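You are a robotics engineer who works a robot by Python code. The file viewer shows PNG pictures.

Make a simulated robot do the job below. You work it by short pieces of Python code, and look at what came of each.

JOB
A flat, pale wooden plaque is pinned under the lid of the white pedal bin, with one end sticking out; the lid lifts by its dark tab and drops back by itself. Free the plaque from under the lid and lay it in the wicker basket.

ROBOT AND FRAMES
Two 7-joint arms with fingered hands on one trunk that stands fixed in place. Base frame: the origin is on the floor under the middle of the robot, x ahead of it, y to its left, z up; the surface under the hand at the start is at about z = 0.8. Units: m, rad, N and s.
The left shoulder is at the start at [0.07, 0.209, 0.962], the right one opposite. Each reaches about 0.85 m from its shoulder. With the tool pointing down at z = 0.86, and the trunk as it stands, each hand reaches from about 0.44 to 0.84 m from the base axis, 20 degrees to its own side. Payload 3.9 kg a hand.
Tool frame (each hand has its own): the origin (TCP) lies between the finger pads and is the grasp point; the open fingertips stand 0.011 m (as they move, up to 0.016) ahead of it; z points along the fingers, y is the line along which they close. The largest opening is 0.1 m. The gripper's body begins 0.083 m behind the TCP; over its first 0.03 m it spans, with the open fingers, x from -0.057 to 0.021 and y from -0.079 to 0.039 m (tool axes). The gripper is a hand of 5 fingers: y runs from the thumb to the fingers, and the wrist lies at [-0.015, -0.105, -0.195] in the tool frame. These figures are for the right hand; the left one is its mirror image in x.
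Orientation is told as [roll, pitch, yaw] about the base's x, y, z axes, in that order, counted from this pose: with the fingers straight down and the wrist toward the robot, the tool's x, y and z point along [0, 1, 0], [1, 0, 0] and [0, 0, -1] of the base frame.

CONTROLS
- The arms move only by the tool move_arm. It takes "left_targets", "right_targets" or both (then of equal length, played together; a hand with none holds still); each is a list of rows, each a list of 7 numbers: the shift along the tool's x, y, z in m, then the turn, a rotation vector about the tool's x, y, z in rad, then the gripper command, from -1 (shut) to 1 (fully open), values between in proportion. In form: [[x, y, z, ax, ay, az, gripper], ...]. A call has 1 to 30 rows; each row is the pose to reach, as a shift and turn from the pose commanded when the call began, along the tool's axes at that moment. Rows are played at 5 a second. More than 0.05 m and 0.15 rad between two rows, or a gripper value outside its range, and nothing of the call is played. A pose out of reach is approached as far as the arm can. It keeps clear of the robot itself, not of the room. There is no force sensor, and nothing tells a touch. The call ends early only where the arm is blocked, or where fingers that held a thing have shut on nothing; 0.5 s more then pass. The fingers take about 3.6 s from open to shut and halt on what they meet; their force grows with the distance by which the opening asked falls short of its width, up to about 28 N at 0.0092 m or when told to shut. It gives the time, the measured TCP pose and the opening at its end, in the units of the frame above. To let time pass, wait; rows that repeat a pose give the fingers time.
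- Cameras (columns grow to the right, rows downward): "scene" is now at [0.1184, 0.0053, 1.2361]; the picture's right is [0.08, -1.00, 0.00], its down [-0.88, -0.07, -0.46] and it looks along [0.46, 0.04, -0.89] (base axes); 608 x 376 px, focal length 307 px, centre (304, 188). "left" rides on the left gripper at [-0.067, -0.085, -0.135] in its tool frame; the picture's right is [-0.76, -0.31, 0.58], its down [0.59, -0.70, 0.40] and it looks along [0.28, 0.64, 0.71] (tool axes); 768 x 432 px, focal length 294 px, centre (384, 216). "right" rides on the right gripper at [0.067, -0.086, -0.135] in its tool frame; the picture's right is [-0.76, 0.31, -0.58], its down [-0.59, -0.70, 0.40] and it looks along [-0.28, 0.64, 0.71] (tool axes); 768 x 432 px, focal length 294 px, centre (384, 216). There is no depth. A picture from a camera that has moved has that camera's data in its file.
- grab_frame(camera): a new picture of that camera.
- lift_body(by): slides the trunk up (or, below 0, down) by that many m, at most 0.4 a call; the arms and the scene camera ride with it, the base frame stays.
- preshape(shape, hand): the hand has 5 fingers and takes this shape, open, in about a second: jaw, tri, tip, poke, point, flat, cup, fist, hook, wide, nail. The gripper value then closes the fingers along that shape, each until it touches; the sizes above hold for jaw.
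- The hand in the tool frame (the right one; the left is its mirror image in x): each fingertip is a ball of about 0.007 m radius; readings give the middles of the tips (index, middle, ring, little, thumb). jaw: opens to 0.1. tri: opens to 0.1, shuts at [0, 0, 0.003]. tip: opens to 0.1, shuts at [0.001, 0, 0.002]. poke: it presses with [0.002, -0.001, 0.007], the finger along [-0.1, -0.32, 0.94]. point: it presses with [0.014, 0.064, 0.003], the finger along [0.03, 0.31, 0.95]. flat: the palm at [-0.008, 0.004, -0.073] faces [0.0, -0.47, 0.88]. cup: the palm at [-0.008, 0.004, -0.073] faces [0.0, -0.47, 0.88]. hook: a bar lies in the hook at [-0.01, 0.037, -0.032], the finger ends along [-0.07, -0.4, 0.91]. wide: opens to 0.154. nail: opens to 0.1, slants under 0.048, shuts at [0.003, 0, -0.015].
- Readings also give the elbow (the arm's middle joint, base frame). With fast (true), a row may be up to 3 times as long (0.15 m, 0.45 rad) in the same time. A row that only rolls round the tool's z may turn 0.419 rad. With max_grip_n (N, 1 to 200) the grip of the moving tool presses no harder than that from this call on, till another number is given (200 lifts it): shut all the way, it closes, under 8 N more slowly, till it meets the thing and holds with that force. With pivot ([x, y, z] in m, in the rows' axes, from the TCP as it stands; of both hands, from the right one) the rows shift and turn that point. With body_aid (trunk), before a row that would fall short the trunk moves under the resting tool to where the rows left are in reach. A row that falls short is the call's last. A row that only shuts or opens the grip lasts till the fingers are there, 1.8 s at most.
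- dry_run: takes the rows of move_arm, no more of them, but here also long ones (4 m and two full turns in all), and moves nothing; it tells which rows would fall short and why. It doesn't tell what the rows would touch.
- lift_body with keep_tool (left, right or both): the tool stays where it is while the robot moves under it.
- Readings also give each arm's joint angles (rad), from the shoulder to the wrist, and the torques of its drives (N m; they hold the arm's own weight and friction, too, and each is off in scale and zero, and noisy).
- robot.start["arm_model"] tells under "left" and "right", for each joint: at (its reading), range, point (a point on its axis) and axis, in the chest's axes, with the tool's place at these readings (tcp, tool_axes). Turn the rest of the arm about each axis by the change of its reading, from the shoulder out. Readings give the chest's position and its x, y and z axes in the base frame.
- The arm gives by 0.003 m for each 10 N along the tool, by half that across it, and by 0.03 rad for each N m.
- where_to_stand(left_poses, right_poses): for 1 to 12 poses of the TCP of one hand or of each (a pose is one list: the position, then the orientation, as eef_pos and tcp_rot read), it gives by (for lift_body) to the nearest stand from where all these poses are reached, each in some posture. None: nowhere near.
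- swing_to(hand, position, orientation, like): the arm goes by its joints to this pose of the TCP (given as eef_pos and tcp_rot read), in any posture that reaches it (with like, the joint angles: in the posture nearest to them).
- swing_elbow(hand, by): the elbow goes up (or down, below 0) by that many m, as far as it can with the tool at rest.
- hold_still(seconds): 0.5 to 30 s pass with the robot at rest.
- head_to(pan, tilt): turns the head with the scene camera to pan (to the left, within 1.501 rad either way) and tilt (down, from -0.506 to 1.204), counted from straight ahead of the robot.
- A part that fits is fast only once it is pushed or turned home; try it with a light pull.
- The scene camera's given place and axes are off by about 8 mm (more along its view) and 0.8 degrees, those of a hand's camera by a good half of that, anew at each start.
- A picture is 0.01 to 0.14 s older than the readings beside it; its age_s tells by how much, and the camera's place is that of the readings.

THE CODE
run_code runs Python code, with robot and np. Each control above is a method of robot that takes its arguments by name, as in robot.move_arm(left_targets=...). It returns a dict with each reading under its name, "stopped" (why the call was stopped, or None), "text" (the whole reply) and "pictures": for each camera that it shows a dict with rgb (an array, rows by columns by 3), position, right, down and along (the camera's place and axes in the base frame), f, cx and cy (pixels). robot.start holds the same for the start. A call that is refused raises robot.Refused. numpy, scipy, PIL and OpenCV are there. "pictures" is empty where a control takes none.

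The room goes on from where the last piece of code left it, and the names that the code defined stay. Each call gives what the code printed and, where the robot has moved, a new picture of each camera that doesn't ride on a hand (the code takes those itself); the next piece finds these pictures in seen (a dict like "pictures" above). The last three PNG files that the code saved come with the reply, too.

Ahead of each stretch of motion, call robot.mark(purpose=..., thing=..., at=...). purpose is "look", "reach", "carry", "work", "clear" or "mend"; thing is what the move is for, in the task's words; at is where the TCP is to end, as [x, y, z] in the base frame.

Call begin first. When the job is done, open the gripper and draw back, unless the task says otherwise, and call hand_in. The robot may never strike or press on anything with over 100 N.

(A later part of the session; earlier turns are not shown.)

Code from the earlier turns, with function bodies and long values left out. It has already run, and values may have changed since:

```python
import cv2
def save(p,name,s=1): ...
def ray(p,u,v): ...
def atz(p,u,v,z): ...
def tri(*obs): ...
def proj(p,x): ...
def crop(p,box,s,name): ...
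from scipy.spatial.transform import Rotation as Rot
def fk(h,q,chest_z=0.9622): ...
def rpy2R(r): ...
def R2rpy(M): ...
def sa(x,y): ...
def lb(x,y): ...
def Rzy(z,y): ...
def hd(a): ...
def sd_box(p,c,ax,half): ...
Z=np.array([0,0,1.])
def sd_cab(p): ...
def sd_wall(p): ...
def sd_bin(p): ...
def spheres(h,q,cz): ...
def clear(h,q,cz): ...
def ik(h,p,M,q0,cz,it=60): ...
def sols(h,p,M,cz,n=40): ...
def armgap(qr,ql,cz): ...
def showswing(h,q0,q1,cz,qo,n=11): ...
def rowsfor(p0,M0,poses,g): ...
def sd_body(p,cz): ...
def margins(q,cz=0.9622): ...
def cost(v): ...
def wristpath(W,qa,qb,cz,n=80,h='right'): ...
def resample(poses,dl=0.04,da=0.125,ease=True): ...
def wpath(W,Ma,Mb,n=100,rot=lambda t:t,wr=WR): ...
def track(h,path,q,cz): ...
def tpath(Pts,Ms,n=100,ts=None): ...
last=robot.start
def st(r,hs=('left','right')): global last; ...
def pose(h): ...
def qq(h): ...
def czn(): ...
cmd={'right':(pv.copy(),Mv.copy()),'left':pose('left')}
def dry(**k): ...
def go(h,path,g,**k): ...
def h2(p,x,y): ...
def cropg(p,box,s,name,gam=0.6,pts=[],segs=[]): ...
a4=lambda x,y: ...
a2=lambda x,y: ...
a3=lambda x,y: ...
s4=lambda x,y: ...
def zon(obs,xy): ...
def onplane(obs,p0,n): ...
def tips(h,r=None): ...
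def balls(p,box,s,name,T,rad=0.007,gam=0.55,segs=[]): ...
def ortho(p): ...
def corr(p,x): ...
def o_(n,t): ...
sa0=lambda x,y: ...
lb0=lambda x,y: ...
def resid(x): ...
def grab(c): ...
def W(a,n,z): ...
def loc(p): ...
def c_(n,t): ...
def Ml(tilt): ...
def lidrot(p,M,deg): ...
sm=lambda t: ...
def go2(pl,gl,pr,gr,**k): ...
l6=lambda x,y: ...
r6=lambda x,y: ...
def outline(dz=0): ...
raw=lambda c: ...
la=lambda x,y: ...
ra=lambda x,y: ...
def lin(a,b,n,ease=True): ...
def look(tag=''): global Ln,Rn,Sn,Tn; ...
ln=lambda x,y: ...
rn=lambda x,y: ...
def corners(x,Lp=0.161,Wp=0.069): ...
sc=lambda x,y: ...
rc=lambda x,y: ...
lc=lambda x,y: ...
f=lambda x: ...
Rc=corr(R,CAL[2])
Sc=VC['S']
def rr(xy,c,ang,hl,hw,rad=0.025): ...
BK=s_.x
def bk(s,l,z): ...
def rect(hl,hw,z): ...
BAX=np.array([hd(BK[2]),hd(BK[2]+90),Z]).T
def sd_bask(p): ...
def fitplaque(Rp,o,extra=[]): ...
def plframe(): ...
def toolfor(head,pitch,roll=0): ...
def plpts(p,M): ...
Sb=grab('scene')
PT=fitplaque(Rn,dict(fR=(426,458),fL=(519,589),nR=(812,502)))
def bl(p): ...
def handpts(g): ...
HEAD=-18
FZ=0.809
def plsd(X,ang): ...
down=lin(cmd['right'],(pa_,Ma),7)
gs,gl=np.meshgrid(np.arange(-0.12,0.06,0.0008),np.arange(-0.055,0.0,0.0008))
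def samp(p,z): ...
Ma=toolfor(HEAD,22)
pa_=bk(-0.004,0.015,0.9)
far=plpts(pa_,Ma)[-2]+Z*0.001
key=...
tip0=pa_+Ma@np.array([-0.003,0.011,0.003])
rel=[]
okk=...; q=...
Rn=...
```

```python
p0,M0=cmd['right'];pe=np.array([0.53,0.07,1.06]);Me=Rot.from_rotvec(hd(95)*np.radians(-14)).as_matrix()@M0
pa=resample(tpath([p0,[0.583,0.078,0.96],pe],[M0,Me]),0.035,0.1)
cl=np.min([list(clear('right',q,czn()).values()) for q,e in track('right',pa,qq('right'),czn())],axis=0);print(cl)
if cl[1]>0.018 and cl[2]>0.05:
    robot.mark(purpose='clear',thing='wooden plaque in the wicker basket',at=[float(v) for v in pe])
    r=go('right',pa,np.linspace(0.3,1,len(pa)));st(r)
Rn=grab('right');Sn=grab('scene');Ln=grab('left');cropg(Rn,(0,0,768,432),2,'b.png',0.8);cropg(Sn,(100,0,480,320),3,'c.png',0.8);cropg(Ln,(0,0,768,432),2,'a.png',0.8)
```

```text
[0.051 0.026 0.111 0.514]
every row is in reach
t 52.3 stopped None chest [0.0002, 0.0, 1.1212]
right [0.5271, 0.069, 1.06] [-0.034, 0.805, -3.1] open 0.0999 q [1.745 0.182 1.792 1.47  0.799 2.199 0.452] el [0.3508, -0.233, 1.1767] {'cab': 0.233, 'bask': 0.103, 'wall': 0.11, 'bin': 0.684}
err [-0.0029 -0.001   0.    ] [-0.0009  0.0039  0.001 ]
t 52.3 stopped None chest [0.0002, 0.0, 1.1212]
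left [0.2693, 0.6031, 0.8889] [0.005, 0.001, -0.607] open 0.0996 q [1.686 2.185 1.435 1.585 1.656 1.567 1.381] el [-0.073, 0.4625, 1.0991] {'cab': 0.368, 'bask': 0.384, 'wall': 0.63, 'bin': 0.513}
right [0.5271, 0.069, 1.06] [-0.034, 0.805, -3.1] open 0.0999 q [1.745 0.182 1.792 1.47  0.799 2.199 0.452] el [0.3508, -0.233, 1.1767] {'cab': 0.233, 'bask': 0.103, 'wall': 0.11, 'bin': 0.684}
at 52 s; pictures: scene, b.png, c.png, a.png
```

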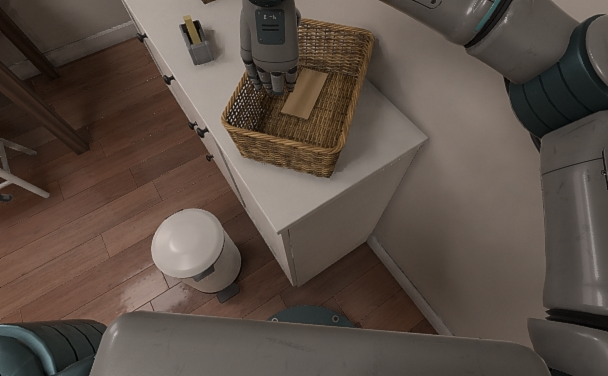

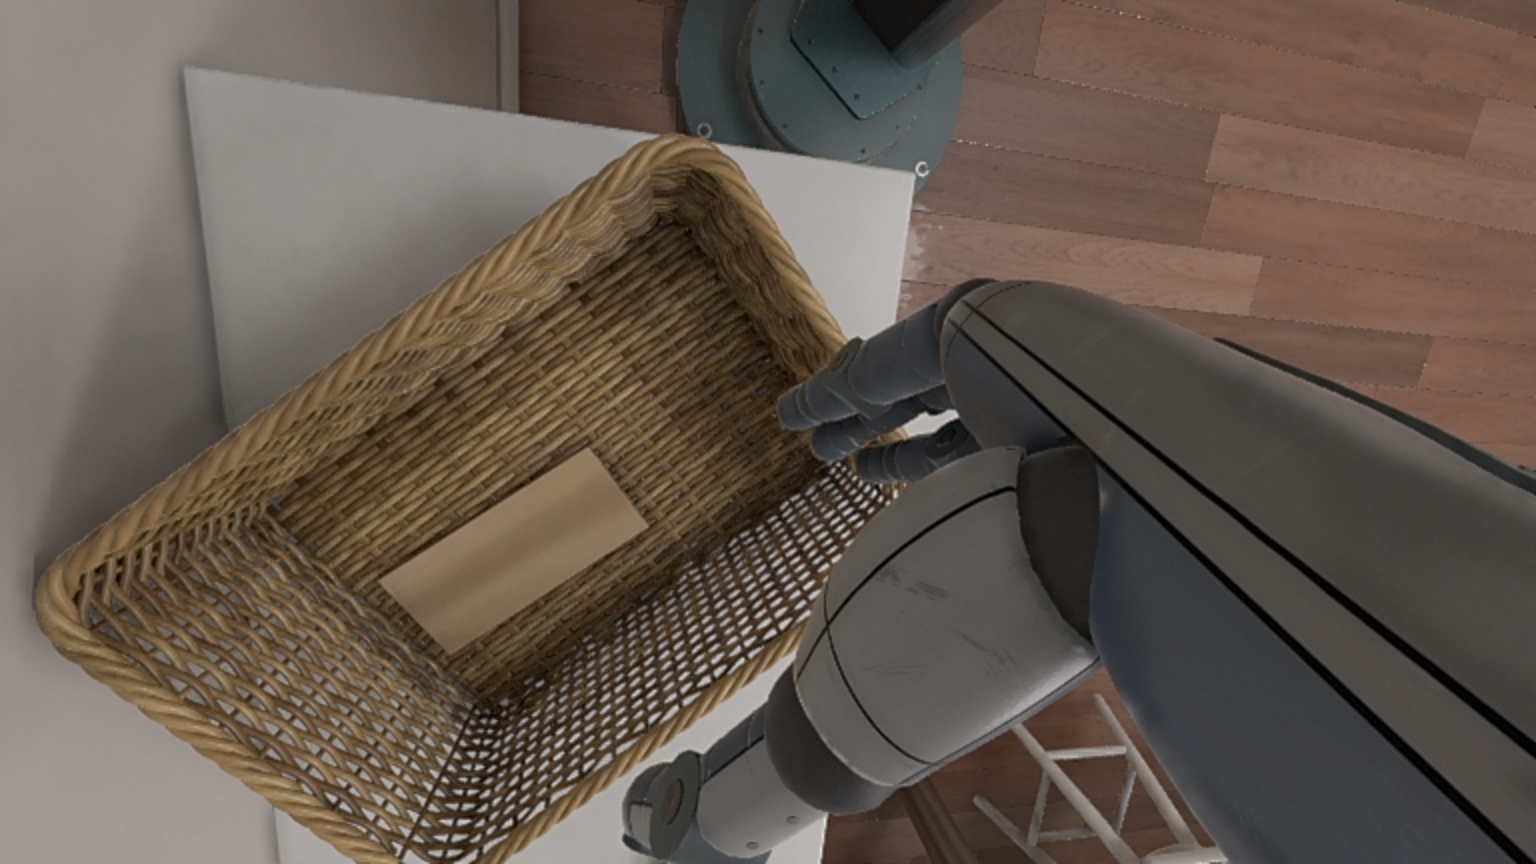

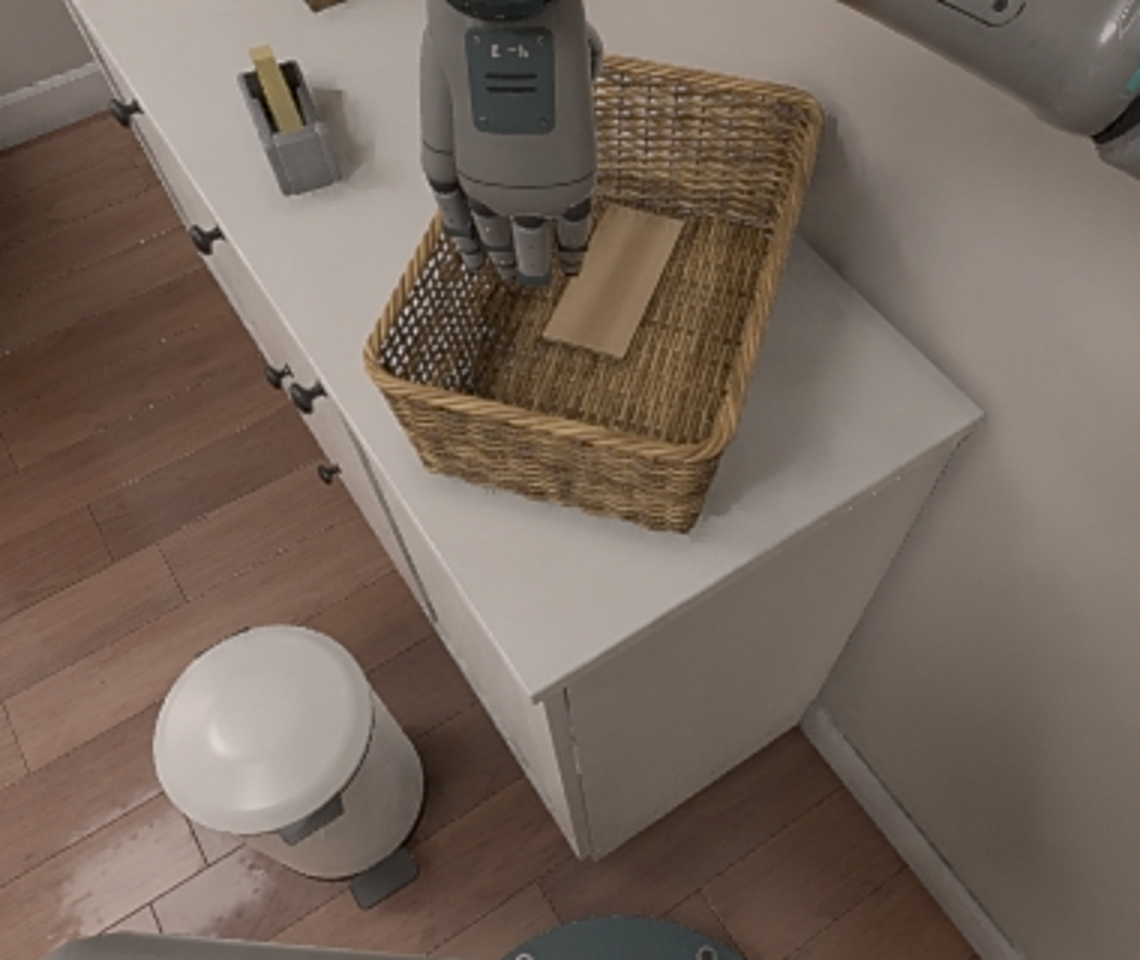

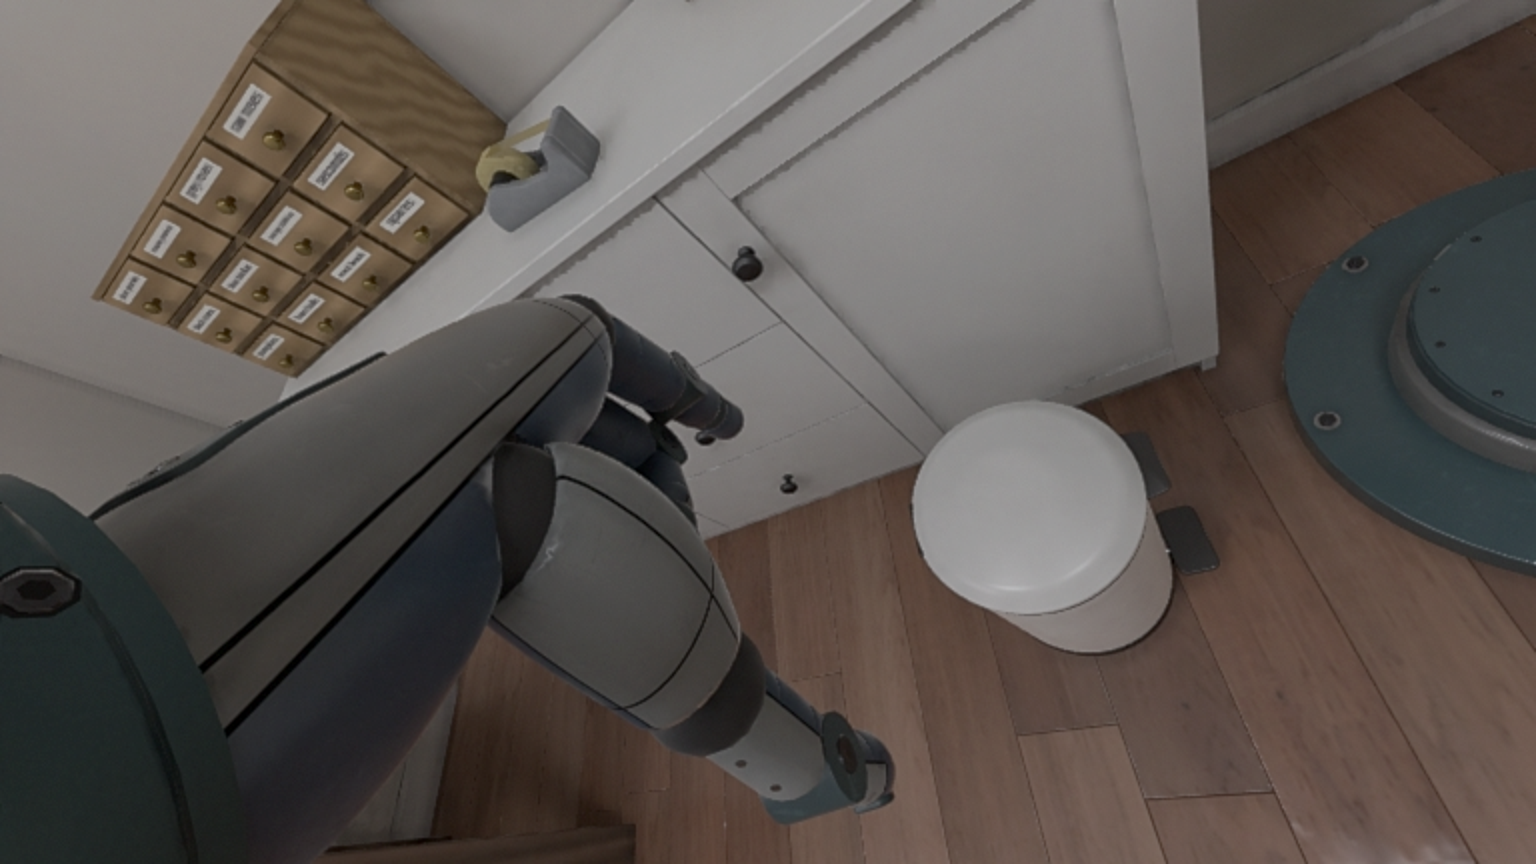

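Request:
hand_in()

```text
Handed in.
```

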